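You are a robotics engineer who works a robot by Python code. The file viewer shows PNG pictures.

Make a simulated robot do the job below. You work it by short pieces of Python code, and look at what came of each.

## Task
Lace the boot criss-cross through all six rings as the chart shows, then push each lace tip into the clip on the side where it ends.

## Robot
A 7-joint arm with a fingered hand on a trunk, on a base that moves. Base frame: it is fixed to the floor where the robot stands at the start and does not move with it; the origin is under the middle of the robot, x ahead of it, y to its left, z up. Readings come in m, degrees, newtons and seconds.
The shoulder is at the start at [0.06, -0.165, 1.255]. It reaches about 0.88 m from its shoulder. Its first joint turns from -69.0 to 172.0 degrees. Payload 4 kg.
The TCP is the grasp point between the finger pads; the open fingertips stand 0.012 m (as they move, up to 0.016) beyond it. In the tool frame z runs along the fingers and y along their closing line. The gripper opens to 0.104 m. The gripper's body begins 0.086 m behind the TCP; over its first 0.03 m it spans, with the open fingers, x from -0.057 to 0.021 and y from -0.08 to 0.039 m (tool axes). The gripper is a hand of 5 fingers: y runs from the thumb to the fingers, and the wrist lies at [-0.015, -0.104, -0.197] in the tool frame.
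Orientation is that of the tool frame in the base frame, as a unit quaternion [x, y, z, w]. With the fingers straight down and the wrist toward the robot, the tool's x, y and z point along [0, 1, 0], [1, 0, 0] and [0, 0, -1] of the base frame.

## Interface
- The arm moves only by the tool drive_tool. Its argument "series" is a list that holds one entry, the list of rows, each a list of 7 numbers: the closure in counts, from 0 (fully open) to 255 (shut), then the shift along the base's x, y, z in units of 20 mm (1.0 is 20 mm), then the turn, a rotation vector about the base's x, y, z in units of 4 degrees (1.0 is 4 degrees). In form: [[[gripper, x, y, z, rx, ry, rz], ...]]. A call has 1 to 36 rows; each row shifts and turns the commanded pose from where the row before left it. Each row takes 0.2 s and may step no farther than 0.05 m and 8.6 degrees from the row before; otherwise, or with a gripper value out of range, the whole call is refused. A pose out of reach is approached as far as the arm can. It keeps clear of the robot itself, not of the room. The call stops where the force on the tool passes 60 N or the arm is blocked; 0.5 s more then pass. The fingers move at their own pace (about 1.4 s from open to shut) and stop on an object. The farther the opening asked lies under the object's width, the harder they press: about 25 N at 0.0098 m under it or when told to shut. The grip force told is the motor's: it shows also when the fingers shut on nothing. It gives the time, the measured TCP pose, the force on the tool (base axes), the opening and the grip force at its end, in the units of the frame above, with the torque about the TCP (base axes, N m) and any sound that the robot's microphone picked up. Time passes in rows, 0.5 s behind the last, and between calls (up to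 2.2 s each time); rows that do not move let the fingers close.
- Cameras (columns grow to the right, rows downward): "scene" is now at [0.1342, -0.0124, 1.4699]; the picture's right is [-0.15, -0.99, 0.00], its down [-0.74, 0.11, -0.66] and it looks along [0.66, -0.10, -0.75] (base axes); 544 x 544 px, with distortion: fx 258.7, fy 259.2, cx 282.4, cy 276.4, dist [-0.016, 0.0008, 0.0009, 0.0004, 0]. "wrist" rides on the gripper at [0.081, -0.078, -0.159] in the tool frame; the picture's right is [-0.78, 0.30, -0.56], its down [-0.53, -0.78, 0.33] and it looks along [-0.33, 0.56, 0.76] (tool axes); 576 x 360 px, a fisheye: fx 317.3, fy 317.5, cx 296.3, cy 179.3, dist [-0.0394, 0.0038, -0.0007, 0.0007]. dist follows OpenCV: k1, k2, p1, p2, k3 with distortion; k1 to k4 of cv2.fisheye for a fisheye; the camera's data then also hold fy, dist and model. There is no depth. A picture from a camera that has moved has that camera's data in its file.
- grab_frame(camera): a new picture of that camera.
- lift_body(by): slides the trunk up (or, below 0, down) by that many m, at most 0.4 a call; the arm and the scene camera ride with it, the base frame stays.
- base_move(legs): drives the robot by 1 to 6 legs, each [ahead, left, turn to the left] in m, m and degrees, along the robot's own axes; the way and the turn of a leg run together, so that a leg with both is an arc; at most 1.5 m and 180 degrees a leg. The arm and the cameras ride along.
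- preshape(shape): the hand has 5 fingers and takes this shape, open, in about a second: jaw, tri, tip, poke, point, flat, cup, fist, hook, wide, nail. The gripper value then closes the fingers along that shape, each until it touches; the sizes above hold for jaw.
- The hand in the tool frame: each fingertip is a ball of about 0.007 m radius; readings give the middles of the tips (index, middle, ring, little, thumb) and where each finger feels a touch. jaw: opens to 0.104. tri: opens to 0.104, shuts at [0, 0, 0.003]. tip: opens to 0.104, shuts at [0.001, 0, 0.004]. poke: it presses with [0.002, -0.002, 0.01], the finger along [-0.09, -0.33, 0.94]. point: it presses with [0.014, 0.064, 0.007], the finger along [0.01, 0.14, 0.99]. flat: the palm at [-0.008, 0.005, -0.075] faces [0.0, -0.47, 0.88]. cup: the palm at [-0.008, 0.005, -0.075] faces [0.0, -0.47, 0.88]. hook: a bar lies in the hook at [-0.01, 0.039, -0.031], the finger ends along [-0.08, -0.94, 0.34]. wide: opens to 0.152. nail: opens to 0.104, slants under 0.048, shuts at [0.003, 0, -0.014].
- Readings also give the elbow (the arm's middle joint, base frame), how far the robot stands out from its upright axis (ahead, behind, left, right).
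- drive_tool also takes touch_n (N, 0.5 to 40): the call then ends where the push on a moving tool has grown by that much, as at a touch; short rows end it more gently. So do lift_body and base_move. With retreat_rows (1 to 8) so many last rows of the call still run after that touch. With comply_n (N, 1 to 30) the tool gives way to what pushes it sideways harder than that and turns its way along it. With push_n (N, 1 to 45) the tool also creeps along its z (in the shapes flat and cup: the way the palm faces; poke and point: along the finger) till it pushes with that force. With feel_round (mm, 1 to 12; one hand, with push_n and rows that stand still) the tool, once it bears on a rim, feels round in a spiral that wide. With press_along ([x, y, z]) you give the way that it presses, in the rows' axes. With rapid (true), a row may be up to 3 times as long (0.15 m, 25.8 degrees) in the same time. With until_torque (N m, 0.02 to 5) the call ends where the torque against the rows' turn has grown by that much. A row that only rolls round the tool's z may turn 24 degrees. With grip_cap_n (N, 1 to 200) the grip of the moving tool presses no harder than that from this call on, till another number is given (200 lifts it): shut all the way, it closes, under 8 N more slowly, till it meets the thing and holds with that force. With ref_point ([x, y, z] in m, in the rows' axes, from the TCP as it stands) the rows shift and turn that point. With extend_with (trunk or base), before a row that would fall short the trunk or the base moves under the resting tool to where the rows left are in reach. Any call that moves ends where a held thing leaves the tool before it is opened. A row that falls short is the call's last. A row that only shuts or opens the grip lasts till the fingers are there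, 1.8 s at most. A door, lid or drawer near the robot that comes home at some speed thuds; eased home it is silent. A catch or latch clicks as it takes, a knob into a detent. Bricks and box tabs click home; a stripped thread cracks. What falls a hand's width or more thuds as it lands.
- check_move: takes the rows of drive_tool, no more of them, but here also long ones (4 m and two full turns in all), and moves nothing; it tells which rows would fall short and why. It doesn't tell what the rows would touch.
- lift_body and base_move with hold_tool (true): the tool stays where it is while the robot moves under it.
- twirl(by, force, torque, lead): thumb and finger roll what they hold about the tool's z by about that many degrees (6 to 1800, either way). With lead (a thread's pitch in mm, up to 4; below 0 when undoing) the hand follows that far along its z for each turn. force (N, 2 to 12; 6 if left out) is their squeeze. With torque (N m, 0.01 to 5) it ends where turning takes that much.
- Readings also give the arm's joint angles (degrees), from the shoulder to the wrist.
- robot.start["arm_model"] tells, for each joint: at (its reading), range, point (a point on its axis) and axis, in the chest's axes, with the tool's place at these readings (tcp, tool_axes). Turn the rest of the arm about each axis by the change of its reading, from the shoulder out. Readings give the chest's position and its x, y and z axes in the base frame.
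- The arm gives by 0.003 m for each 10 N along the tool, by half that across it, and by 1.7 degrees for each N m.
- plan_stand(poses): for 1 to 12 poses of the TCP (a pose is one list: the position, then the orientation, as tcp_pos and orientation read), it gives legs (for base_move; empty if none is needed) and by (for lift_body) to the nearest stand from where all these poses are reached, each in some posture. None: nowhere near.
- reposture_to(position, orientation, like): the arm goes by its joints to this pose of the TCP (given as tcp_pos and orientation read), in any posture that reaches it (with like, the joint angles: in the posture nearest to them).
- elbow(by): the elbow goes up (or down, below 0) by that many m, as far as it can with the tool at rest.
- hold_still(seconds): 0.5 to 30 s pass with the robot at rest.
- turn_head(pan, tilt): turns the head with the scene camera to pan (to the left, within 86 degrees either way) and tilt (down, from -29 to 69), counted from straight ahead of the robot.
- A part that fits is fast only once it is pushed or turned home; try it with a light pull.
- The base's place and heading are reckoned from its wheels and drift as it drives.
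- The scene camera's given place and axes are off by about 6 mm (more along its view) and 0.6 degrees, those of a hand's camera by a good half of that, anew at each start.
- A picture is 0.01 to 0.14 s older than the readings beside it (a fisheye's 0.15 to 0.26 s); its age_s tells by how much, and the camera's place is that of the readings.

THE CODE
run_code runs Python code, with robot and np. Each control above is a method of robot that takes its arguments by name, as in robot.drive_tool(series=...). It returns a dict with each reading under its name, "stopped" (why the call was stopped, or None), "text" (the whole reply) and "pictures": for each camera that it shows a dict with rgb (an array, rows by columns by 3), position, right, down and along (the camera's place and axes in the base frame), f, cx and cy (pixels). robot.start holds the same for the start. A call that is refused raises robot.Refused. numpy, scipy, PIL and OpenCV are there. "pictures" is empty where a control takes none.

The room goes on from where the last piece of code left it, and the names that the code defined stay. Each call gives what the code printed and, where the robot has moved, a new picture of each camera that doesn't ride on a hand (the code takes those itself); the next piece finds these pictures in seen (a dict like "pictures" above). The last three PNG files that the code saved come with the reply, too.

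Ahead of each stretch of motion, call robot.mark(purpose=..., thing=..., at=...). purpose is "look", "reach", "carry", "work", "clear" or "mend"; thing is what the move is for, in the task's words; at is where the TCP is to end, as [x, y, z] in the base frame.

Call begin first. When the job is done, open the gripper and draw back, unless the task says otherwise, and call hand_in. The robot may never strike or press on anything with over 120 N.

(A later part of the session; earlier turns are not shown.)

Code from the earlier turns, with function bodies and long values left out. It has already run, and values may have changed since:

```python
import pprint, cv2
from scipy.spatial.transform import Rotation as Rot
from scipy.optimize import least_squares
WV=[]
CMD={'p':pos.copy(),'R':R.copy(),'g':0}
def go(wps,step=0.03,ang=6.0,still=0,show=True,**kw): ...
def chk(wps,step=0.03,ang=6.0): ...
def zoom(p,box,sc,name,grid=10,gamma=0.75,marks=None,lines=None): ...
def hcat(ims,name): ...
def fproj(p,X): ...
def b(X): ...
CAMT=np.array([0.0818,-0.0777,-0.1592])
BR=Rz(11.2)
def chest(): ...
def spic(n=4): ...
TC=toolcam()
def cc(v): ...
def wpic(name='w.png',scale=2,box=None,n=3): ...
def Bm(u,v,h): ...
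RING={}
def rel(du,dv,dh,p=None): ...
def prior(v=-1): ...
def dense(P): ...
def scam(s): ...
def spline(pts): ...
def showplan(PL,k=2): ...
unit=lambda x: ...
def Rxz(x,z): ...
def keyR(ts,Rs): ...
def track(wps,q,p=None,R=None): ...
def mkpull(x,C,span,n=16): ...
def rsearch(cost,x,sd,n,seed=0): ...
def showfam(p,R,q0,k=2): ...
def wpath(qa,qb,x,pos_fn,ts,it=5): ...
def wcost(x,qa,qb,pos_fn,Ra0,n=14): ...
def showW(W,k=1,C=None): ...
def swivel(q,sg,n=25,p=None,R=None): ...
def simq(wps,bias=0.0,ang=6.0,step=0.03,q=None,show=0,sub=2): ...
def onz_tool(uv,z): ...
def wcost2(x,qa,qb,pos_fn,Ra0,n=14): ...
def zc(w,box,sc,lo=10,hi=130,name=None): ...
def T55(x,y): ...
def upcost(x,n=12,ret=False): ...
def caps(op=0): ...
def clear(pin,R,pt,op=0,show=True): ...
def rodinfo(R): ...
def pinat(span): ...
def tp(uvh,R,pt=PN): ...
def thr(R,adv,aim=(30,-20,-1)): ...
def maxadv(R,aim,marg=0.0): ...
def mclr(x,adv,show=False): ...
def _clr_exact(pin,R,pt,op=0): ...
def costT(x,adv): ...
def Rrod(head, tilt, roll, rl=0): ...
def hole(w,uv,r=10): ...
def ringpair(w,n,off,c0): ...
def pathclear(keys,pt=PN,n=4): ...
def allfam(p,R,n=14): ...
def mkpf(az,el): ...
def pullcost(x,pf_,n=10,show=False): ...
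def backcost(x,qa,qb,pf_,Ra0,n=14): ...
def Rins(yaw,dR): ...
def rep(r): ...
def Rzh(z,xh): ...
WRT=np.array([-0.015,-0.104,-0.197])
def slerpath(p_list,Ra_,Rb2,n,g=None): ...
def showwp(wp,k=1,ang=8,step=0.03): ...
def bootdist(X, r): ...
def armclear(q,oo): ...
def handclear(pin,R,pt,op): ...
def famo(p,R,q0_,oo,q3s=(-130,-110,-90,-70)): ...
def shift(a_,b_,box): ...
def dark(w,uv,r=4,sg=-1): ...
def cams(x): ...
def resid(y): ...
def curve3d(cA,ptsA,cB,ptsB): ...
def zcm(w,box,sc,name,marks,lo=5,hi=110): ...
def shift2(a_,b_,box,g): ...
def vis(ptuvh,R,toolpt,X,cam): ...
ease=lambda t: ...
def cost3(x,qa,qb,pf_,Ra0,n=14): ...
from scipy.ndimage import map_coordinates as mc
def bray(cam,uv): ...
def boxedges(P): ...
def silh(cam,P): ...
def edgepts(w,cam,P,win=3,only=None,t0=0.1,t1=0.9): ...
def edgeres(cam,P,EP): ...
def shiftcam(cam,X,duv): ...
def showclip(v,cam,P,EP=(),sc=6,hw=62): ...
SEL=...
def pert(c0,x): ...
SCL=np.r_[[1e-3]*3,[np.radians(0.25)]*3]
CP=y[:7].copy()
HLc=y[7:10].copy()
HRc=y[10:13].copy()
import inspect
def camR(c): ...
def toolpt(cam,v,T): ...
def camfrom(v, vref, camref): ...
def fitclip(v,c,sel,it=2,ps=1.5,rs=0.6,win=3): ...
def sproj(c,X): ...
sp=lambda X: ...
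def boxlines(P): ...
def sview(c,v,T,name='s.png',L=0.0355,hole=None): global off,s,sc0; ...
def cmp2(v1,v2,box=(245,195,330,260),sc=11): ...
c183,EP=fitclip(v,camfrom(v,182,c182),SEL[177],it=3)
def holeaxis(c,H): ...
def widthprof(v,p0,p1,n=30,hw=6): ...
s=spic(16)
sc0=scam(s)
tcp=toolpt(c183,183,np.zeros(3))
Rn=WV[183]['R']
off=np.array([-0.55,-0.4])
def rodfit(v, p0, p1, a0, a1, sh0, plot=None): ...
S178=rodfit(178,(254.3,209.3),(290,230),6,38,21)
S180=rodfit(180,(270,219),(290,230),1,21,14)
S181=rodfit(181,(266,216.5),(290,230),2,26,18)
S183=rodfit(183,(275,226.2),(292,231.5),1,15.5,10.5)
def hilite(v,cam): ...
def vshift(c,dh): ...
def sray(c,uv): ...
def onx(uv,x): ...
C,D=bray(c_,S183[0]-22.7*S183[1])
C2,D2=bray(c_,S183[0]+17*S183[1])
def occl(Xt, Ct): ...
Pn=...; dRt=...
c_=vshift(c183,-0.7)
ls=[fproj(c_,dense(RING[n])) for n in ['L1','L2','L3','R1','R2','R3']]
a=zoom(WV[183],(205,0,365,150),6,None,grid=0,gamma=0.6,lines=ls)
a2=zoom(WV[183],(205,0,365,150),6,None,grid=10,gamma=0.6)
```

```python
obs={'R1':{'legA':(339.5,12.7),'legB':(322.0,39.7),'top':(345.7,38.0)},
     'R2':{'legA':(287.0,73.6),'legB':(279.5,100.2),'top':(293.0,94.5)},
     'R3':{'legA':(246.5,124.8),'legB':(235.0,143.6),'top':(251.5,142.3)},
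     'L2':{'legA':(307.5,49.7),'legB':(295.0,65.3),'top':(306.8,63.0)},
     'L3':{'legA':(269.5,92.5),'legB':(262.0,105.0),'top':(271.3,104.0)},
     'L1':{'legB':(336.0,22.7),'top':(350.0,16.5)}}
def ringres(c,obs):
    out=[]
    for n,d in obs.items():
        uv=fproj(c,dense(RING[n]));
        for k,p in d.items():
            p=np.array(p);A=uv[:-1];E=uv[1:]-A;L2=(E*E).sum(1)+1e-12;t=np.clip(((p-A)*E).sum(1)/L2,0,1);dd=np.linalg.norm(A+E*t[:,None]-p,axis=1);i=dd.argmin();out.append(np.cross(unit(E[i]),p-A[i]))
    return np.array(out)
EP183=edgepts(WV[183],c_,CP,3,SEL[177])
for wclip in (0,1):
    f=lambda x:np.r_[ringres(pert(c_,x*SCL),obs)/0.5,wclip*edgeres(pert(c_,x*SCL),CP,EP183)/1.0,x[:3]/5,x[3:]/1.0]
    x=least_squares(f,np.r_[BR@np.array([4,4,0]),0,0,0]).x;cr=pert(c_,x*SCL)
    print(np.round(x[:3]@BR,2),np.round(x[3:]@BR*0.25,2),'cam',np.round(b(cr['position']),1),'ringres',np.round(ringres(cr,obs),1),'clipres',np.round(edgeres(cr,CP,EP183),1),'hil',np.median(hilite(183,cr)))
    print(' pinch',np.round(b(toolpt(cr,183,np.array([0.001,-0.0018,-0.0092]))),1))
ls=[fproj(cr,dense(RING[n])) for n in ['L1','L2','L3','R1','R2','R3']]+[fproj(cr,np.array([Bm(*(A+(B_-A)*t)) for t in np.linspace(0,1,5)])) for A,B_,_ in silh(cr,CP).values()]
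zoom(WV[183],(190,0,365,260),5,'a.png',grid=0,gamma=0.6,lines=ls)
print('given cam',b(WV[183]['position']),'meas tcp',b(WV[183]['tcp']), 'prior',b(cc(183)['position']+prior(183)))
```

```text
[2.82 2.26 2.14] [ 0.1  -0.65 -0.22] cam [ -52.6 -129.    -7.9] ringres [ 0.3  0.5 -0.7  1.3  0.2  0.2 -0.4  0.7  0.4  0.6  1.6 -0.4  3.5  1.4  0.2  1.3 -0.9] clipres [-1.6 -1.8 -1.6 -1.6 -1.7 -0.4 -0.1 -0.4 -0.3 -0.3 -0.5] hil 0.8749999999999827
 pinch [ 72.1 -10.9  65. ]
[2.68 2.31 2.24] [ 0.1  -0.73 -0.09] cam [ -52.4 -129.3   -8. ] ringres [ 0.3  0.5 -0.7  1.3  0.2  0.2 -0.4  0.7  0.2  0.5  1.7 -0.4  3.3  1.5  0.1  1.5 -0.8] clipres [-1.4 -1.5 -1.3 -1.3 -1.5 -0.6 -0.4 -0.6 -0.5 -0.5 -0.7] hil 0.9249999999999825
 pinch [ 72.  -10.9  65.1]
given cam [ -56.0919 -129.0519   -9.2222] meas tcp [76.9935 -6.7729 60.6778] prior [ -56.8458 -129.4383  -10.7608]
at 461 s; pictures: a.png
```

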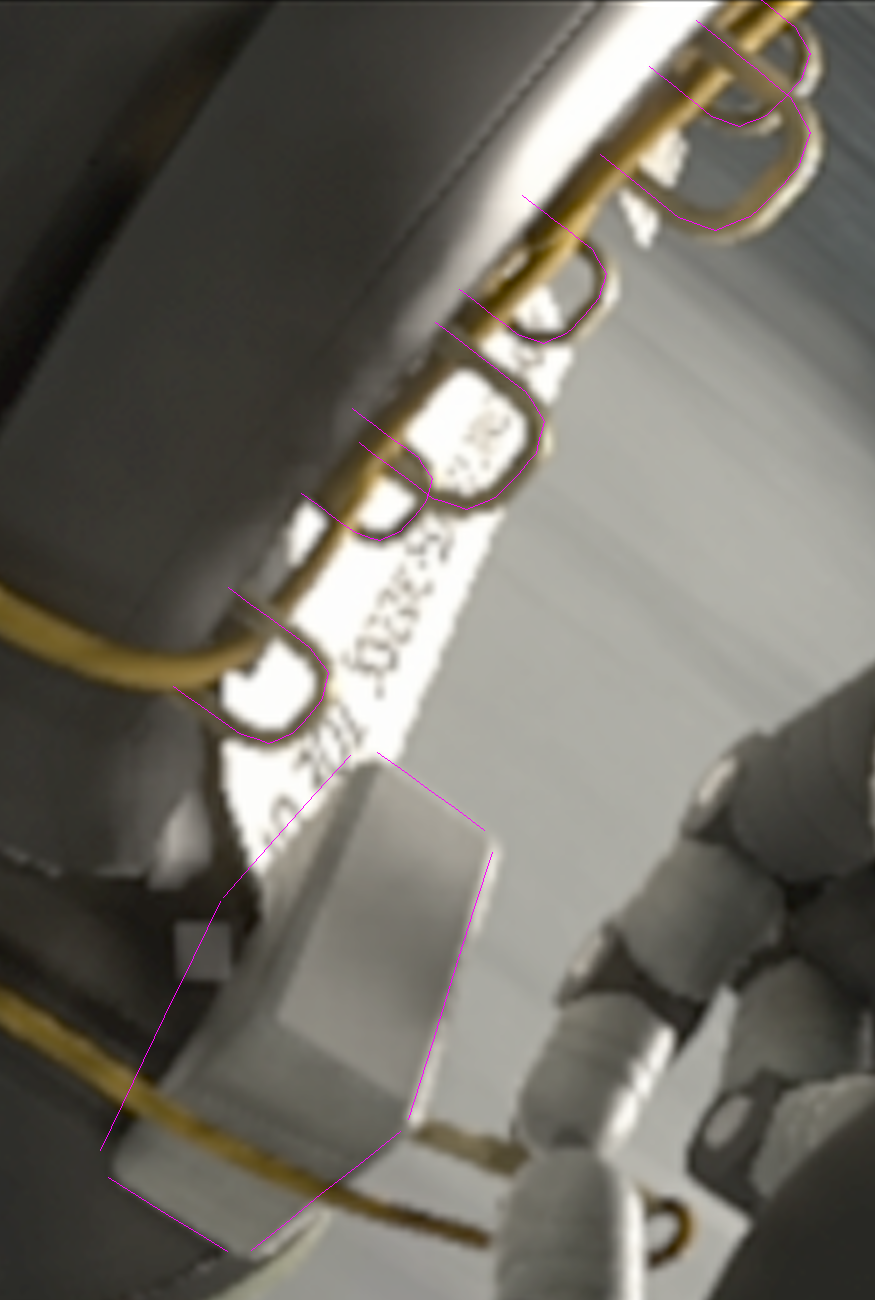

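```python
def ringpts(w,cam,names=('R1','R2','R3','L1','L2','L3'),win=4,hmin=-1.5):
    im=w['rgb'].astype(float)[...,2];out=[]
    for n in names:
        Pr=RING[n];seg=np.r_[0,np.cumsum(np.linalg.norm(np.diff(Pr,axis=0),axis=1))]
        for a in np.arange(0.0005,seg[-1]-0.0005,0.0012):
            X=np.array([np.interp(a,seg,Pr[:,k]) for k in range(3)]);X2=np.array([np.interp(a+0.0004,seg,Pr[:,k]) for k in range(3)])
            if b(X)[2]<hmin: continue
            uv,uv2=fproj(cam,np.array([X,X2]));
            if not(8<uv[0]<568 and 8<uv[1]<352): continue
            tg=unit(uv2-uv);nr=np.array([-tg[1],tg[0]]);wp=2.0/np.linalg.norm(b(X)-b(cam['position']))*317
            ss=np.arange(-win-5,win+5.01,0.2);pr=mc(im,[uv[1]+ss*nr[1],uv[0]+ss*nr[0]],order=3);m=np.abs(ss)<=win;i=np.where(m)[0][pr[m].argmin()]
            k=int((wp/2+2.2)/0.2);lo=pr[max(i-k-4,0):i].max();hi=pr[i:i+k+5].max()
            if min(lo,hi)-pr[i]<30: continue
            j=i
            while j>0 and pr[j]<(lo+pr[i])/2: j-=1
            l=i
            while l<len(ss)-1 and pr[l]<(hi+pr[i])/2: l+=1
            wd=ss[l]-ss[j]
            if wd>wp*1.0+2.0 or wd<wp*0.5: continue
            out.append((X,X2,uv+nr*(ss[l]+ss[j])/2,n))
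    return out
def rres(cam,RP):
    if not RP: return np.zeros(0)
    A=fproj(cam,np.array([p[0] for p in RP]));B_=fproj(cam,np.array([p[1] for p in RP]));T=B_-A;T/=np.linalg.norm(T,axis=1)[:,None];D=np.array([p[2] for p in RP])-A
    return T[:,0]*D[:,1]-T[:,1]*D[:,0]
def fitboth(v,c,sel=None,names=('R1','R2','R3','L1','L2','L3'),ps=3,rs=1.2,show=None,wclip=1):
    c1=c;x=np.zeros(6)
    for it in range(3):
        RP=ringpts(WV[v],c1,names,win=(4,2.5,2)[it]);EP=edgepts(WV[v],c1,CP,3,sel) if sel else []
        def f(x):
            cm=pert(c,x[:6]*SCL);return np.r_[rres(cm,RP)/0.6,wclip*(edgeres(cm,CP,EP)-x[6])/0.4,x[:3]/ps,x[3:6]/rs,x[6]/2]
        x=least_squares(f,np.r_[x[:6],0],loss='soft_l1').x;c1=pert(c,x[:6]*SCL)
    rr=rres(c1,RP);print(v,'dx',np.round(x[:3]@BR,2),'drot',np.round(x[3:6]@BR*0.25,2),'edge bias',round(x[6],2),'n',len(RP),'mad',np.round(np.median(abs(rr)),2),{n:(sum(p[3]==n for p in RP)) for n in names},'cam',np.round(b(c1['position']),1))
    if show:
        ls=[fproj(c1,dense(RING[n])) for n in names]+[fproj(c1,np.array([Bm(*(A+(B_-A)*t)) for t in np.linspace(0,1,5)])) for A,B_,_ in silh(c1,CP).values()]
        al=np.vstack(ls);lo=np.clip(al.min(0)-10,0,None);hi=np.minimum(al.max(0)+15,[576,360]);zoom(WV[v],(*lo,*hi),5,show,grid=0,gamma=0.6,lines=ls,marks=[p[2] for p in RP]+[u for _,u in EP])
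    return c1
SV={(2,0,1):(0.1,0.9),(2,1,0):(0.1,0.9)}
CR_={}
CR_[183]=fitboth(183,cr,SV,show='a.png')
for v_ in (182,181,180,178,177):
    CR_[v_]=fitboth(v_,camfrom(v_,183,cr),SV)
for v_ in CR_: print(v_,'hil',round(np.median(hilite(v_,CR_[v_])),2),'rot vs measured',np.round(Rot.from_matrix(camR(CR_[v_])@camR(cc(v_)).T).as_rotvec(degrees=True)@BR,2),'pos vs meas',np.round((CR_[v_]['position']-WV[v_]['tcp']-WV[v_]['R']@TC['position'])@BR*1000,1))
```

```text
183 dx [ 0.16  0.39 -0.02] drot [-0.12  0.35  0.03] edge bias -1.01 n 70 mad 0.45 {'R1': 8, 'R2': 18, 'R3': 16, 'L1': 3, 'L2': 16, 'L3': 9} cam [ -52.4 -129.    -7. ]
182 dx [0.06 0.28 0.02] drot [-0.11  0.3   0.02] edge bias -0.96 n 69 mad 0.4 {'R1': 7, 'R2': 18, 'R3': 16, 'L1': 3, 'L2': 16, 'L3': 9} cam [ -52.5 -129.1   -7.1]
181 dx [0.46 0.19 0.17] drot [-0.1   0.24 -0.11] edge bias -1.05 n 70 mad 0.35 {'R1': 11, 'R2': 16, 'R3': 14, 'L1': 1, 'L2': 17, 'L3': 11} cam [ -52.3 -128.9   -0.6]
180 dx [0.   0.12 0.75] drot [-0.12  0.3  -0.06] edge bias -1.0 n 71 mad 0.43 {'R1': 8, 'R2': 18, 'R3': 16, 'L1': 2, 'L2': 17, 'L3': 10} cam [ -54.9 -129.9   -3.8]
178 dx [1.23 0.35 0.05] drot [-0.08  0.11 -0.2 ] edge bias -0.78 n 69 mad 0.41 {'R1': 11, 'R2': 14, 'R3': 11, 'L1': 0, 'L2': 20, 'L3': 13} cam [ -53.9 -129.1    8. ]
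177 dx [ 0.52 -0.35  0.01] drot [-0.68 -0.04 -0.21] edge bias -0.64 n 44 mad 0.3 {'R1': 0, 'R2': 7, 'R3': 3, 'L1': 0, 'L2': 13, 'L3': 21} cam [ -52.  -132.4   33. ]
183 hil 0.87 rot vs measured [-0.48 -0.51 -0.04] pos vs meas [4.3 0.2 4.8]
182 hil 0.95 rot vs measured [-0.47 -0.57 -0.05] pos vs meas [4.2 0.1 4.6]
181 hil 0.8 rot vs measured [-0.46 -0.62 -0.18] pos vs meas [4.5 0.9 4.6]
180 hil 0.87 rot vs measured [-0.48 -0.57 -0.13] pos vs meas [3.2 0.1 3.8]
178 hil 0.85 rot vs measured [-0.44 -0.75 -0.27] pos vs meas [3.2 0.1 3.3]
177 hil 3.82 rot vs measured [-1.04 -0.91 -0.27] pos vs meas [ 3.5 -0.9  3.8]
at 461 s; pictures: a.png
```

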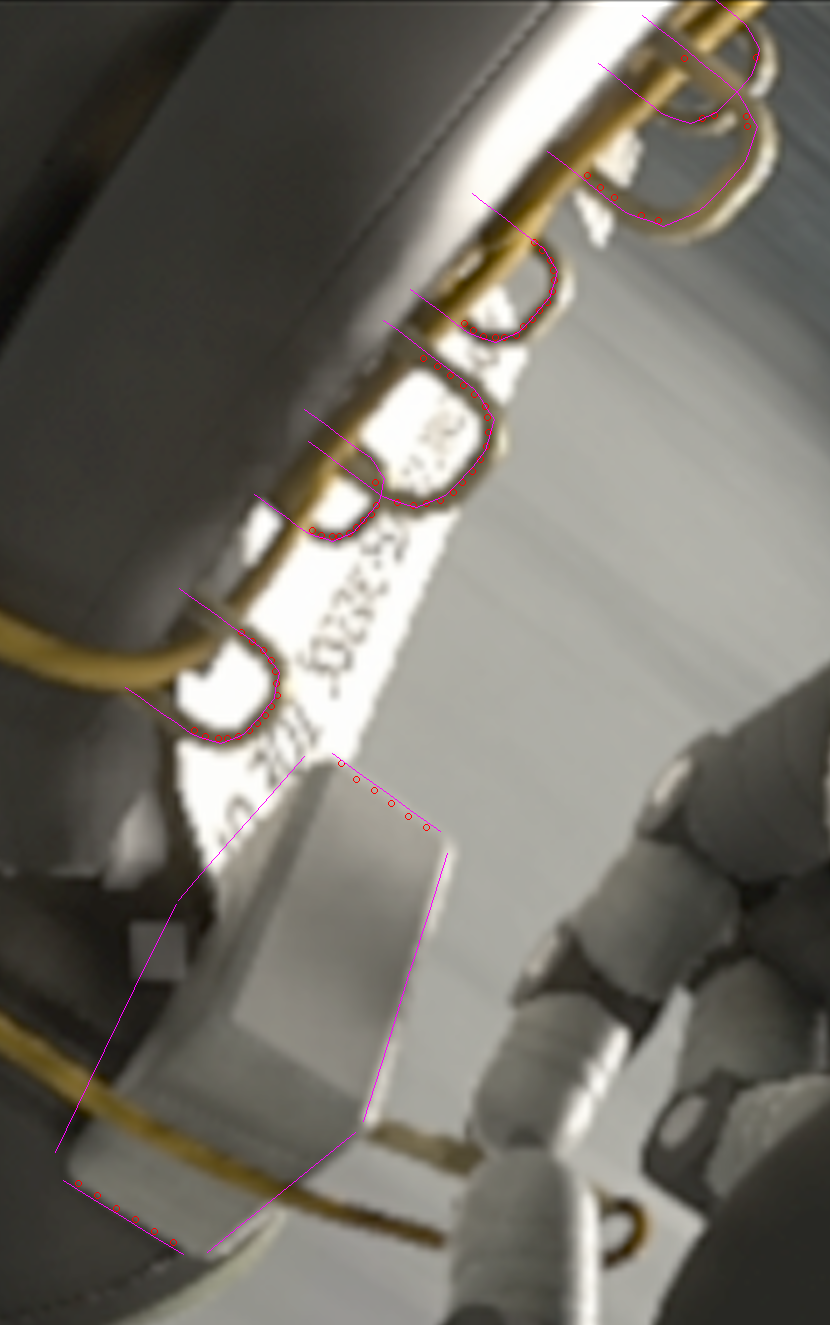

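```python
CF={v_:vshift(CR_[v_],-np.median(hilite(v_,CR_[v_]))) for v_ in (178,180,181,183)}
def totool(cam,v,X):
    c0=cc(v);dRot=camR(cam)@camR(c0).T
    return WV[v]['R'].T@(dRot.T@(X-cam['position'])+c0['position']-WV[v]['cmd'][0])
for v_,S,Ls in [(178,S178,(177.3,)),(180,S180,(179,180)),(181,S181,(179,180)),(183,S183,(179,181,183))]:
    pt=S[0]-22.7*S[1];C,D=bray(CF[v_],pt)
    for L in Ls: print(v_,L,np.round(C+D[0]*L,2),np.round(totool(CF[v_],v_,Bm(*(C+D[0]*L)))*1000,1))
    C,D=bray(CF[v_],S[0]+(31.5 if v_==178 else 21.5 if v_<183 else 17)*S[1]);print('   pinch',np.round(C+D[0]*186.6,1),np.round(totool(CF[v_],v_,Bm(*(C+D[0]*186.6)))*1000,1))
c_=CF[183];C,D=bray(c_,S183[0]-22.7*S183[1]);C2,D2=bray(c_,S183[0]+17*S183[1]);ls=[]
for L in (178,181,184):
    P0=C+D[0]*L;P1=C2+D2[0]*186.0;d=unit(P1-P0);rear=P0+d*35.5;print(L,np.round(P0,1),np.round(P1,1),np.round(rear,1),'rear px',fproj(c_,Bm(*rear))[0].round(1),'dR',np.round(-Rn.T@BR@d,3));ls.append(sp(np.array([Bm(*P0),Bm(*rear)])))
a=zoom(s,(400,248,422,272),30,None,grid=0,gamma=0.9,lines=ls);a2=zoom(s,(400,248,422,272),30,None,grid=0,gamma=0.9);hcat([a,a2],'s.png')
```

```text
178 177.3 [ 72.35 -11.48  47.97] [32.8 -0.9 -6.9]
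   pinch [ 70.5 -10.8  80.2] [ 0.6 -1.5 -9.6]
180 179 [ 71.39 -11.71  41.35] [27.  -1.  -6.9]
180 180 [ 72.09 -11.05  41.61] [26.7 -0.6 -6. ]
   pinch [ 69.4 -11.1  67.8] [ 0.7 -1.3 -9.6]
181 179 [ 74.11 -10.84  44.65] [27.2 -1.  -6.8]
181 180 [ 74.82 -10.18  44.91] [26.9 -0.6 -5.9]
   pinch [ 72.1 -10.2  71.1] [ 0.9 -1.3 -9.5]
183 179 [ 75.15 -13.47  41.29] [24.  -4.3 -6.4]
183 181 [ 76.57 -12.18  41.84] [23.3 -3.5 -4.7]
183 183 [ 78.   -10.89  42.39] [22.6 -2.7 -3. ]
   pinch [71.2 -9.6 64.7] [  0.5  -0.7 -10.1]
178 [ 74.4 -14.1  41. ] [70.8 -9.9 64.4] [69.1 -8.  75.6] rear px [318.3 240.5] dR [ 0.976 -0.167  0.142]
181 [ 76.6 -12.2  41.8] [70.8 -9.9 64.4] [67.9 -8.8 76.1] rear px [320.1 241.1] dR [ 0.96  -0.119  0.254]
184 [ 78.7 -10.2  42.7] [70.8 -9.9 64.4] [66.6 -9.8 76. ] rear px [321.2 241.5] dR [ 0.928 -0.067  0.367]
at 461 s; pictures: s.png
```

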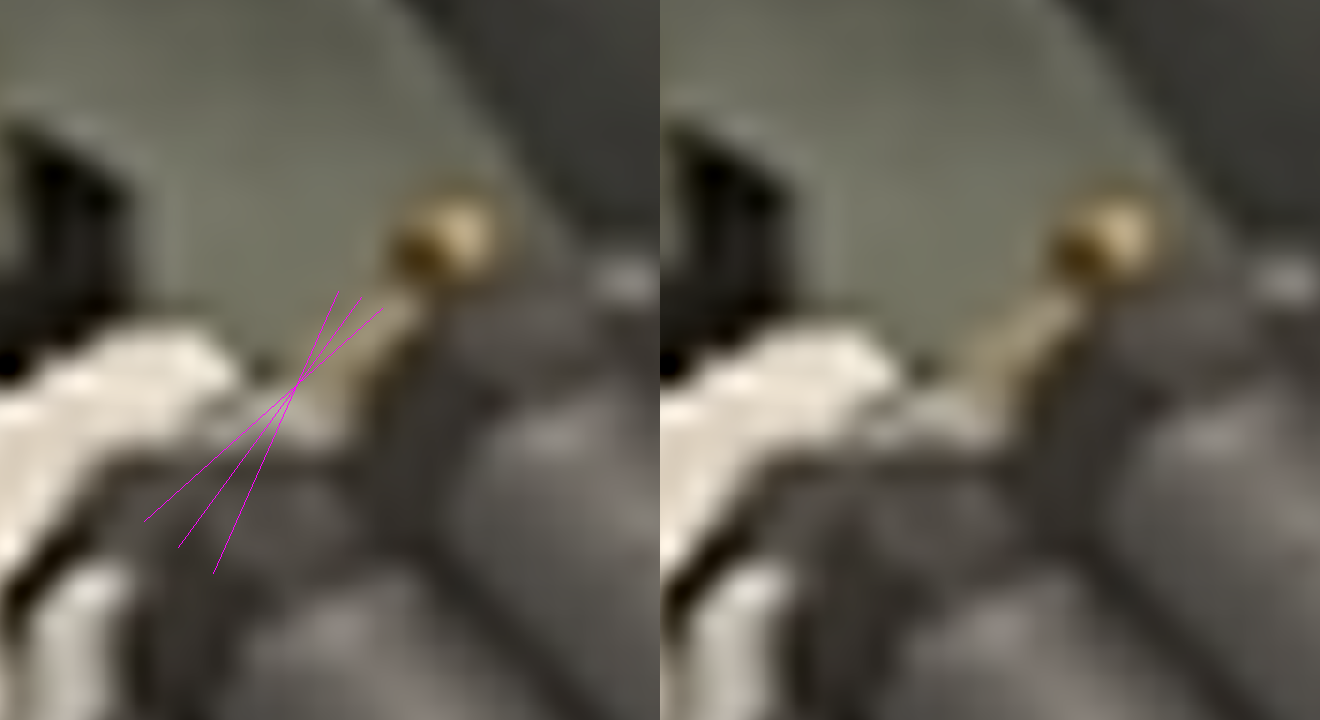

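```python
robot.mark(purpose='mend',thing='firmer pinch on the right lace tip',at=CMD['p'].tolist())
r=go([],still=3,grip_cap_n=5);rep(r)
w=wpic(None,n=8);v=len(WV)-1
cmp2(183,v);S184=rodfit(v,(275,226.2),(292,231.5),1,15.5,10.5)
```

```text
t 462.2 stop None p [0.8063, -0.0448, 1.047] F [-0.7, 0.4, -0.1] w 0.0001 g 4.8 q [105.5, 100.0, -126.7, 105.7, 5.6, 46.4, -24.6] elb [0.3891, -0.304, 1.1891]
  err mm [-1.   2.   0.3] deg [-0.36 -0.55  0.09]
    mean force: [-0.2, -0.03, 0.52]
    moment: [-0.03, 0.01, 0.01]
    width: 0.0001
    grasp_force: 4.8
    fingertips: [[0.0039, 0.0056, -0.0124], [-0.0091, -0.0028, -0.0562], [-0.0242, -0.0047, -0.0624], [-0.0368, -0.0067, -0.0689], [0.0032, -0.0084, -0.0146]]
    touch: [[0.0011, 0.0009, -0.0081], -, -, -, [0.0003, -0.0029, -0.0097]]
WV 184 given-cmd [0.2 2.9 1.4]
184 shoulder [285.51 230.99] slope 14.78 w [5.87 7.03 0.97]
at 462 s; pictures: scene, b.png
```

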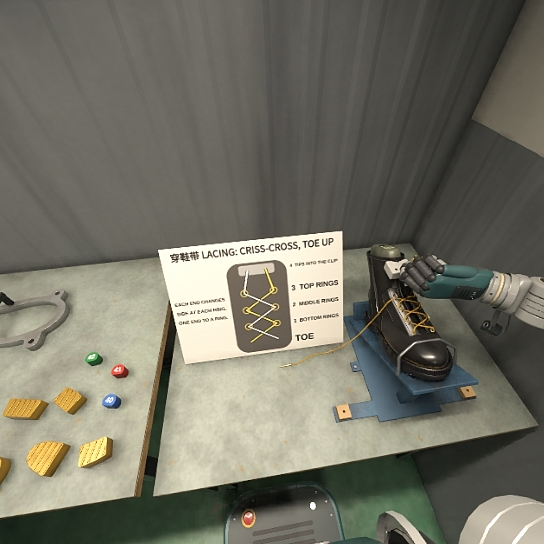

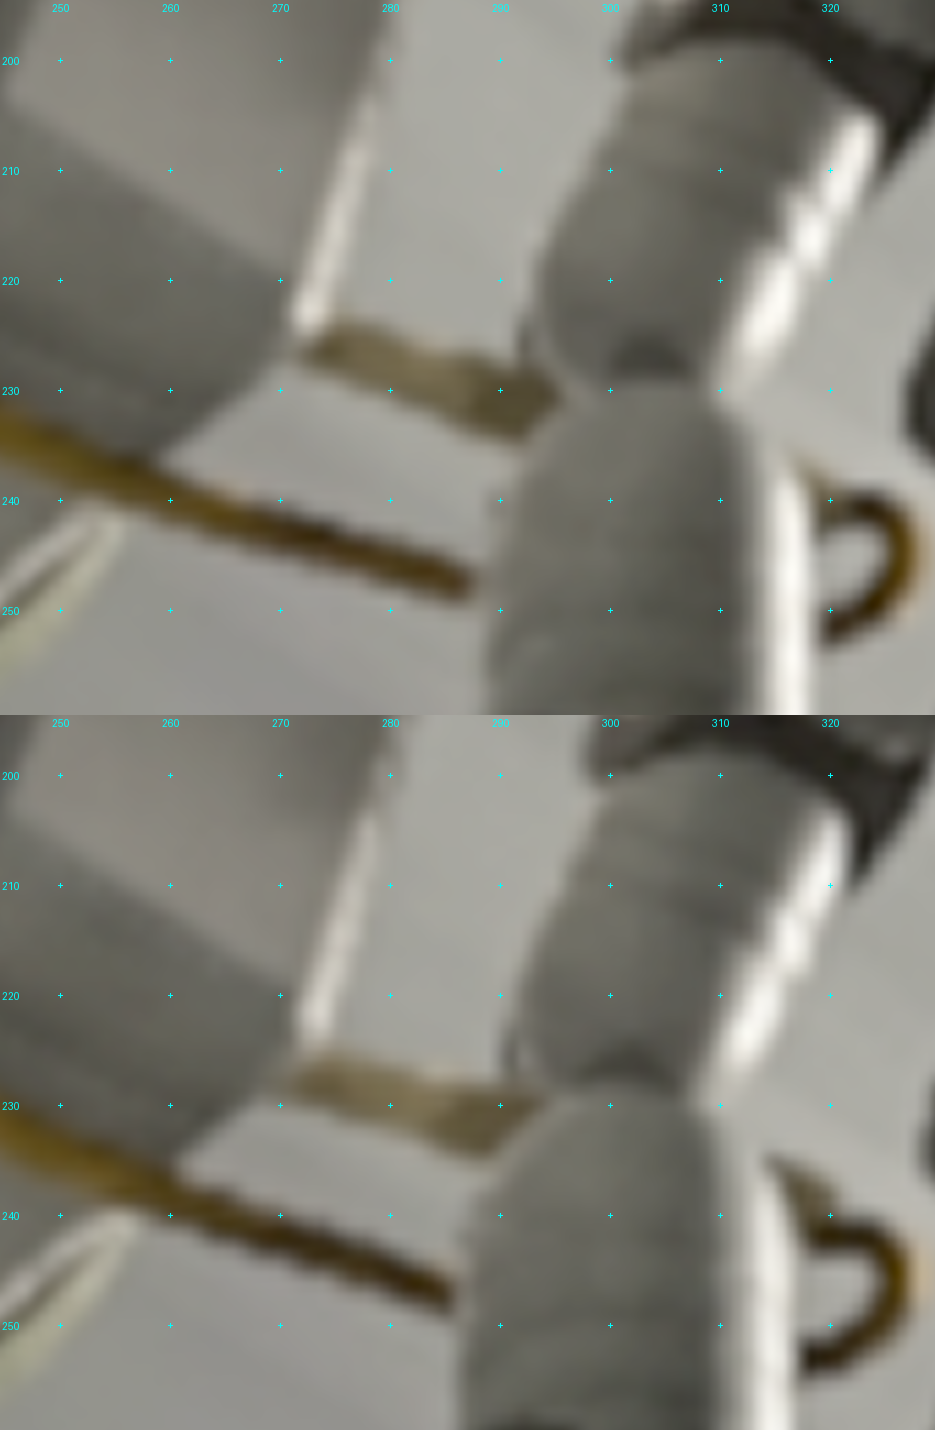

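```python
w=wpic(None,n=16);v=len(WV)-1
S185=rodfit(v,(273,227.7),(289,232),0,15,11.5)
CR_[v]=fitboth(v,camfrom(v,183,CR_[183]),SV);hl_=np.median(hilite(v,CR_[v]));print(hl_);CF[v]=vshift(CR_[v],-hl_)
def sshot(hole=None,n=24):
    global s,sc0,off
    H=HLc if hole is None else hole
    s=spic(n);sc0=scam(s);hp=(sproj(sc0,Bm(*H))[0]-0.4).round().astype(int)
    g_=s['rgb'].astype(float).mean(2);sl=np.s_[hp[1]-2:hp[1]+3,hp[0]-2:hp[0]+3];sub=g_[sl];wg=np.clip(np.percentile(sub,70)-sub-15,0,None);yy,xx=np.mgrid[sl];hl=np.array([(wg*xx).sum(),(wg*yy).sum()])/wg.sum()
    off=hl-sproj(sc0,Bm(*H))[0];print('off',off)
sshot()
c_=CF[v];C,D=bray(c_,S185[0]-22.7*S185[1]);C2,D2=bray(c_,S185[0]+13*S185[1]);ls=[]
for L in (178,181,184):
    P0=C+D[0]*L;P1=C2+D2[0]*185.5;d=unit(P1-P0);rear=P0+d*35.5;print(L,np.round(P0,1),np.round(P1,1),np.round(rear,1),'rear px',fproj(c_,Bm(*rear))[0].round(1),'dR',np.round(-Rn.T@BR@d,3),np.round(totool(c_,v,Bm(*P1))*1000,1));ls.append(sp(np.array([Bm(*P0),Bm(*rear)])))
a=zoom(s,(400,248,422,272),30,None,grid=0,gamma=0.9,lines=ls);a2=zoom(s,(400,248,422,272),30,None,grid=0,gamma=0.9);hcat([a,a2],'s.png')
zoom(WV[v],(260,210,335,260),16,'b.png',gamma=0.7,lines=[np.array([S185[0]-22.7*S185[1],S185[0]+40*S185[1]])],marks=[S185[0]])
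```

```text
WV 185 given-cmd [0.2 2.9 1.4]
185 shoulder [284.91 230.87] slope 15.32 w [5.55 7.06 0.92]
185 dx [ 0.11 -0.31 -0.09] drot [-0.   -0.   -0.01] edge bias -0.98 n 72 mad 0.41 {'R1': 7, 'R2': 19, 'R3': 16, 'L1': 5, 'L2': 16, 'L3': 9} cam [ -52.3 -129.3   -7.1]
0.9249999999999825
off [-0.344  -0.3539]
178 [ 75.5 -15.6  41.2] [ 71.9 -10.6  62. ] [69.6 -7.5 75.2] rear px [317.8 239.7] dR [ 0.965 -0.223  0.141] [ 3.1 -1.4 -9.6]
181 [ 77.6 -13.6  42. ] [ 71.9 -10.6  62. ] [67.9 -8.6 75.8] rear px [320.1 240.2] dR [ 0.948 -0.173  0.267] [ 3.1 -1.4 -9.6]
184 [ 79.8 -11.7  42.8] [ 71.9 -10.6  62. ] [66.3 -9.9 75.6] rear px [321.4 240.6] dR [ 0.912 -0.117  0.393] [ 3.1 -1.4 -9.6]
at 462 s; pictures: s.png, b.png
```

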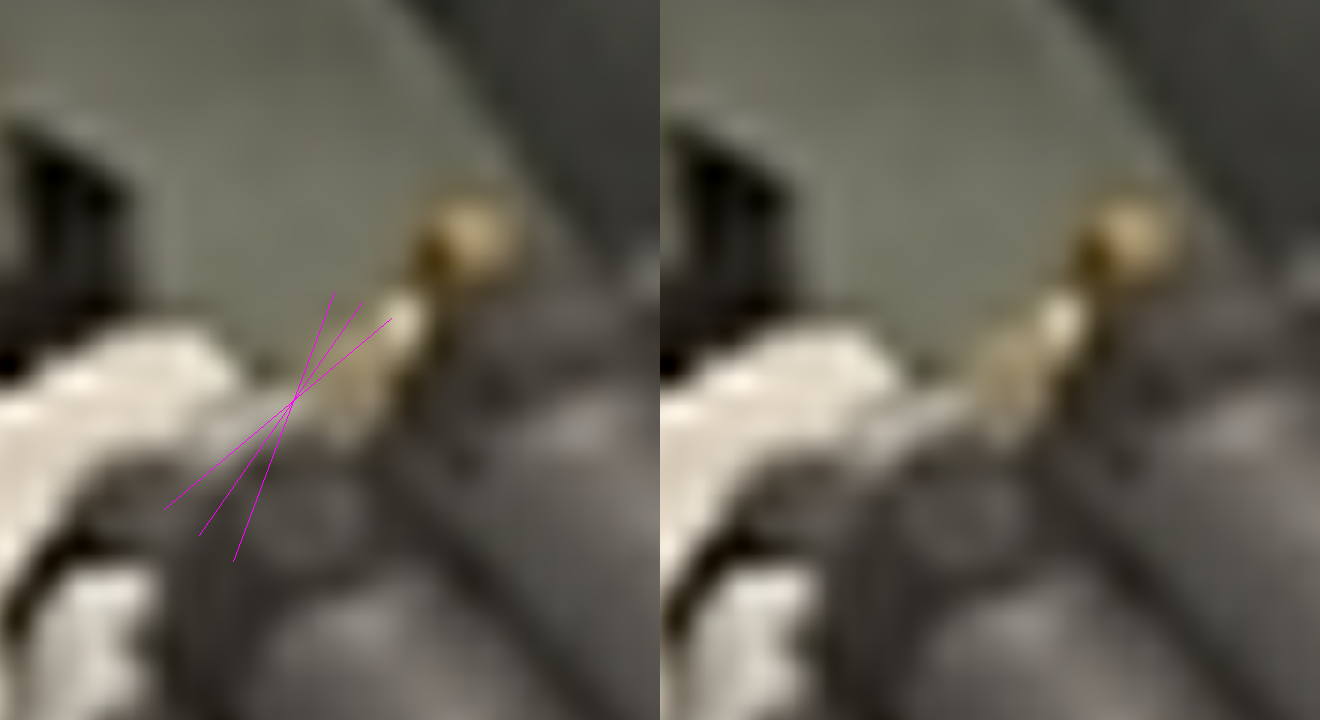

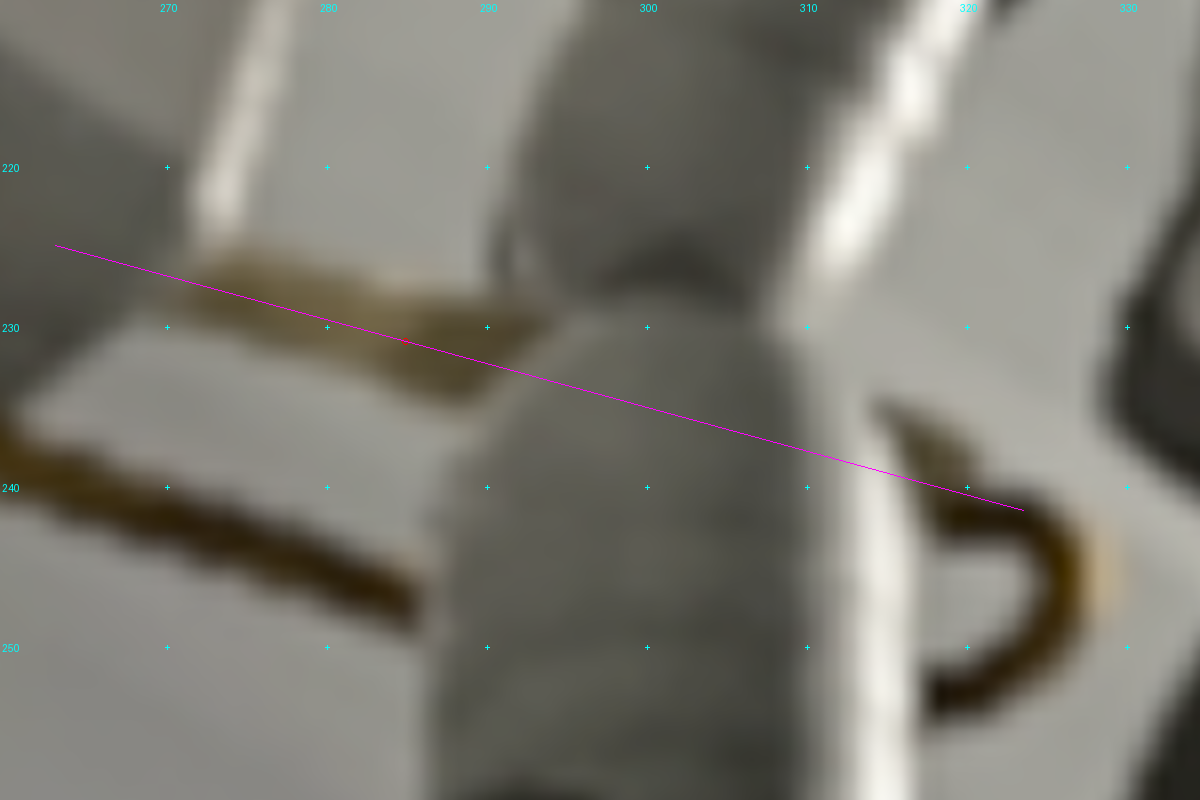

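```python
P0=C+D[0]*180.2;Tp=totool(c_,185,Bm(*P0));rearX=np.array([66.0,-10.2,75.6]);dR=unit(Tp-totool(c_,185,Bm(*rearX)));print(P0,Tp,dR)
Rn_=Rins(106,dR)
def ptmove(dlt,Rnew=None,T=None):
    T=Tp if T is None else T;Rnew=CMD['R'] if Rnew is None else Rnew
    return CMD['p']+CMD['R']@T-Rnew@T+BR@np.array(dlt)/1000
dl=np.array([HRc[0],HRc[1],48.5])-P0
Rh=Rot.from_rotvec(0.5*Rot.from_matrix(Rn_@CMD['R'].T).as_rotvec()).as_matrix()@CMD['R']
wp=[(rel(0,0,4),None,None,0.002),(ptmove([dl[0]/2,dl[1]/2,dl[2]],Rh),Rh,None),(ptmove(dl,Rn_),Rn_,None)]
showwp(wp,ang=2.5);chk(wp,ang=2.5)
print(handclear([HRc[0],HRc[1],48.5],Rn_,Tp,0),bootdist(b(wp[-1][0]+Rn_@CAMT),25))
```

```text
[ 77.0346 -14.1565  41.7671] [ 0.0233 -0.0052 -0.0048] [ 0.9422 -0.1409  0.304 ]
0 [ 105  100 -127  105    6   47  -24] tcp [78 -9 62] cam [ -57 -131   -9] wr [ -82 -163   91] elb [-382 -186  203] g [1.   0.03 0.05]
1 [ 105  100 -126  105    6   47  -23] tcp [78 -9 64] cam [ -57 -131   -7] wr [ -82 -163   93] elb [-382 -186  202] g [1.   0.03 0.05]
2 [ 105  100 -125  105    4   46  -20] tcp [78 -9 65] cam [ -60 -131   -3] wr [ -81 -163   97] elb [-383 -186  203] g [1.   0.01 0.08]
3 [ 104  100 -124  105    3   46  -16] tcp [ 78 -10  65] cam [ -62 -130    2] wr [ -80 -164  102] elb [-383 -186  204] g [ 0.99 -0.01  0.12]
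4 [ 104  100 -122  105    1   46  -12] tcp [ 78 -10  66] cam [ -64 -129    6] wr [ -79 -164  106] elb [-383 -186  205] g [ 0.99 -0.03  0.15]
5 [ 103  100 -121  105    0   46   -8] tcp [ 78 -10  66] cam [ -67 -128   10] wr [ -77 -165  111] elb [-383 -186  206] g [ 0.98 -0.06  0.18]
6 [ 103  100 -120  105   -1   46   -5] tcp [ 78 -10  66] cam [ -69 -128   14] wr [ -76 -166  114] elb [-382 -186  206] g [ 0.97 -0.08  0.21]
7 [ 102   99 -119  105   -2   46   -1] tcp [ 78 -11  66] cam [ -71 -127   18] wr [ -74 -166  118] elb [-381 -187  207] g [ 0.97 -0.1   0.24]
8 [ 102   99 -118  105   -3   46    2] tcp [ 78 -11  65] cam [ -73 -127   22] wr [ -72 -167  121] elb [-380 -187  208] g [ 0.95 -0.12  0.27]
9 [ 101   99 -117  105   -5   46    5] tcp [ 78 -11  65] cam [ -74 -126   26] wr [ -70 -168  125] elb [-379 -187  209] g [ 0.94 -0.14  0.3 ]
err 0.0 maxdq [1. 0. 1. 0. 1. 0. 4.]
10 every row is in reach
fingertips at the last pose, as now bent (base frame): [[0.792, -0.047, 1.054], [0.763, -0.074, 1.077], [0.764, -0.079, 1.095], [0.763, -0.082, 1.108], [0.797, -0.06, 1.054]]
((np.float64(-3.6), 'thumb0'), (np.float64(268.3), 'thumb0')) 64.46517929740025
at 462 s; pictures: scene
```

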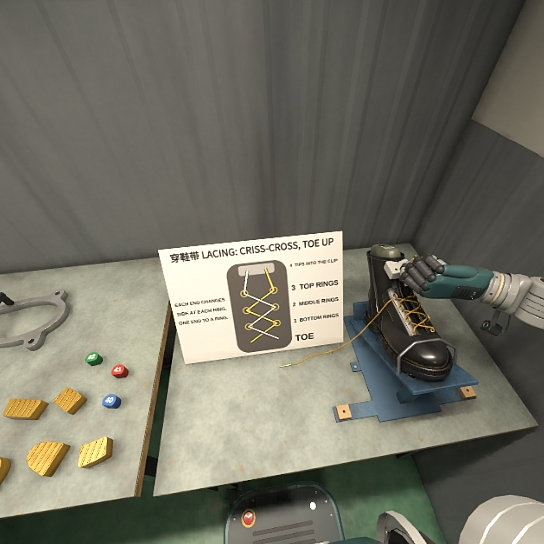

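```python
robot.mark(purpose='mend',thing='right lace tip upright over the clip hole',at=wp[-1][0].tolist())
r=go(wp,ang=2.5,still=3);rep(r)
w=wpic('w.png',n=10);v=len(WV)-1
CR_[v]=fitboth(v,camfrom(v,185,CR_[185]),SV,show='a.png');hl_=hilite(v,CR_[v]);print(np.round(hl_,1))
zoom(WV[v],(245,200,335,260),13,'b.png',gamma=0.7,lines=[np.array([S185[0]-22.7*S185[1],S185[0]+40*S185[1]]),holeaxis(CR_[v],HRc)],marks=[S185[0]]+list(holeaxis(CR_[v],HRc)))
```

```text
t 464.9 stop None p [0.8073, -0.0446, 1.053] F [-0.2, -0.3, 0.5] w 0.0001 g 4.9 q [99.7, 99.4, -115.4, 105.5, -4.7, 46.2, 4.9] elb [0.3909, -0.306, 1.1971]
  err mm [-0.4  3.9  1.2] deg [-0.23 -0.63  0.22]
    mean force: [-0.39, 0.04, 0.4]
    moment: [0.02, -0.04, 0.0]
    width: 0.0001
    grasp_force: 4.9
    fingertips: [[0.0043, 0.0054, -0.0129], [-0.0079, -0.0035, -0.0566], [-0.0245, -0.0052, -0.0642], [-0.0368, -0.0067, -0.0689], [0.001, -0.0085, -0.0152]]
    touch: [[0.0016, 0.0, -0.0076], -, -, -, [0.0011, -0.004, -0.0099]]
WV 186 given-cmd [0.7 2.5 2.5]
186 dx [ 0.14  1.07 -1.19] drot [-0.79  0.23 -0.12] edge bias -0.78 n 66 mad 0.3 {'R1': 8, 'R2': 2, 'R3': 5, 'L1': 11, 'L2': 20, 'L3': 20} cam [ -70.3 -123.    29.6]
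[1.3 1.4 1.3 4.  3.5 2.9 2.5 2.7 2.4 2.9 2.6 2.9 2.6 2.3 2.5 2.2 2.1 2.6]
at 465 s; pictures: scene, w.png, a.png, b.png
```

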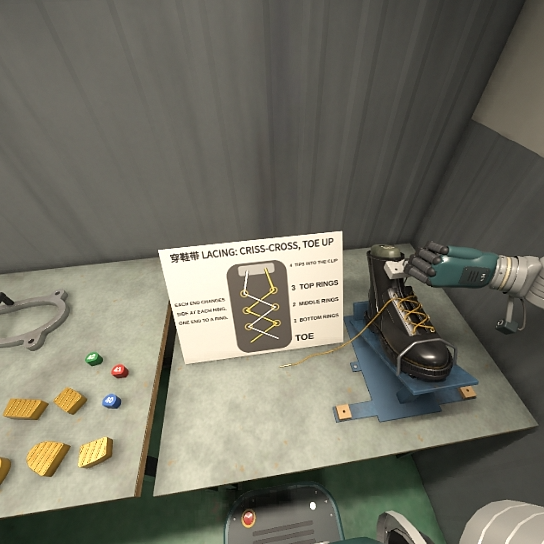

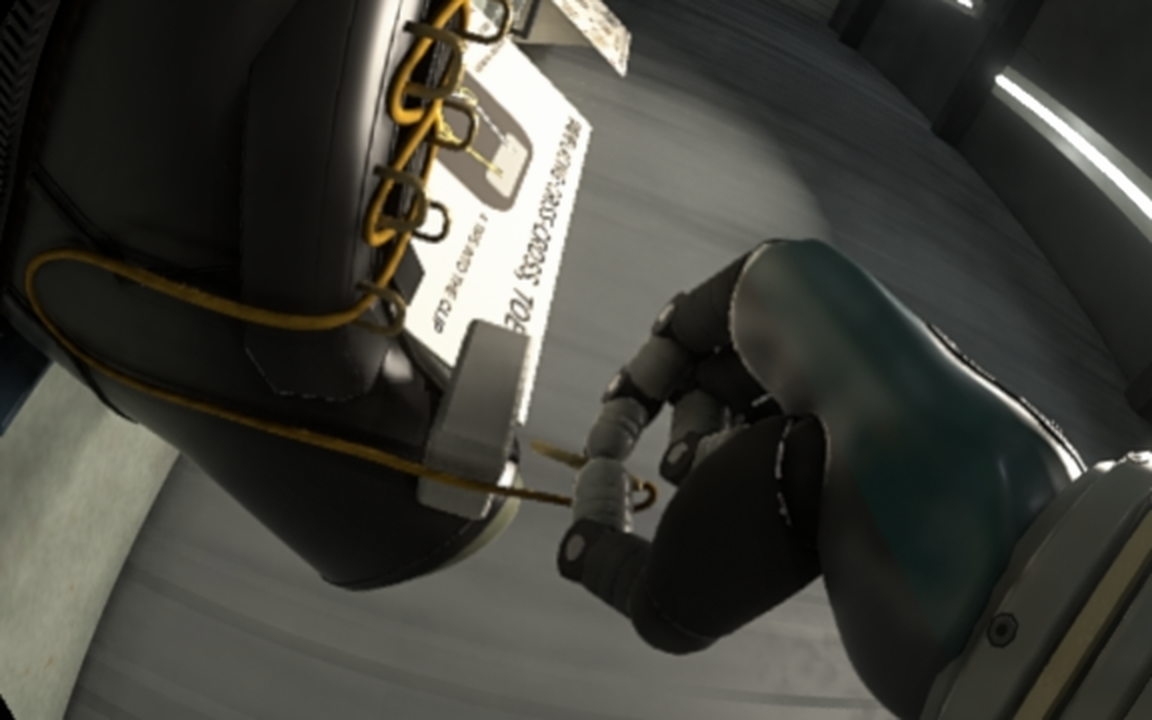

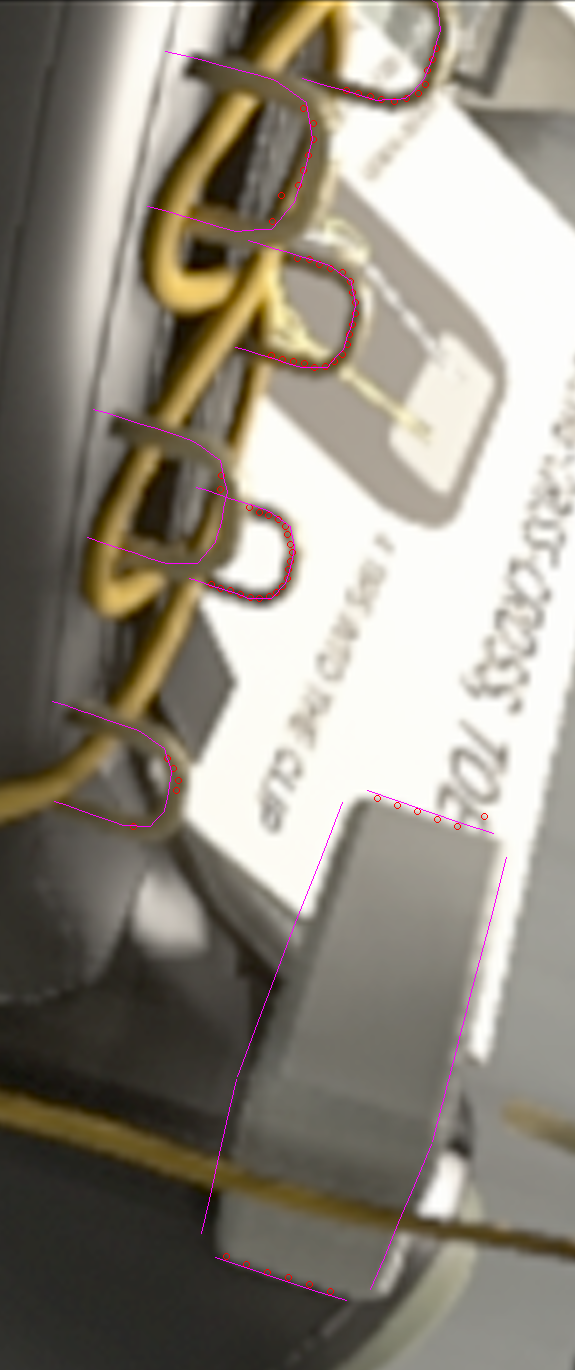

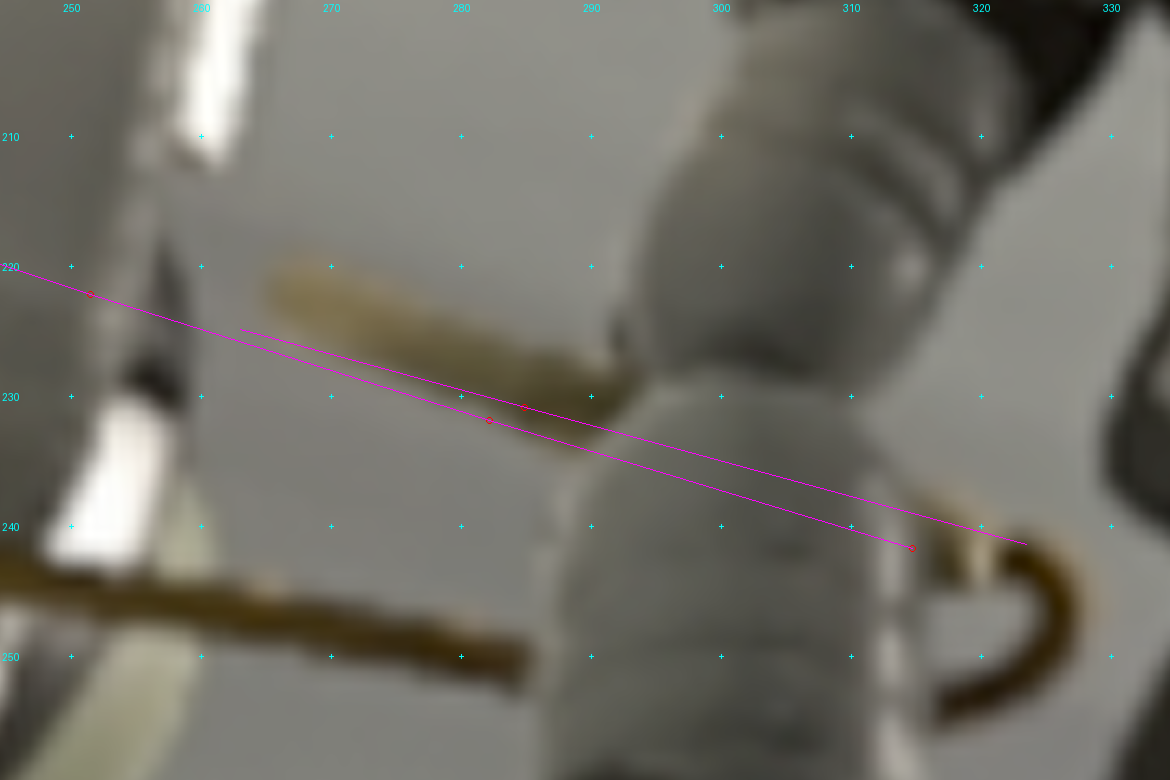

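```python
w=wpic(None,n=24);v=len(WV)-1
sshot()
S187=rodfit(v,(266,221.7),(289,230.3),3,24,20)
zoom(WV[v],(255,205,335,260),15,'b.png',gamma=0.8,marks=[S187[0],S187[0]-22.7*S187[1],S187[0]+37.5*S187[1]])
zoom(WV[v],(165,0,285,180),7,'a.png',gamma=0.6)
c_=camfrom(v,185,CF[185]);ls=[sp(np.array([toolpt(c_,v,Tp),toolpt(c_,v,Tp-dR*0.0355)]))]
a=zoom(s,(396,242,426,272),24,None,grid=0,gamma=0.9,lines=ls);a2=zoom(s,(396,242,426,272),24,None,grid=10,gamma=0.9);hcat([a,a2],'s.png')
```

```text
WV 187 given-cmd [0.7 2.5 2.5]
off [-0.3702 -0.3524]
187 shoulder [285.04 229.39] slope 20.84 w [5.66 6.99 1.12]
at 465 s; pictures: b.png, a.png, s.png
```

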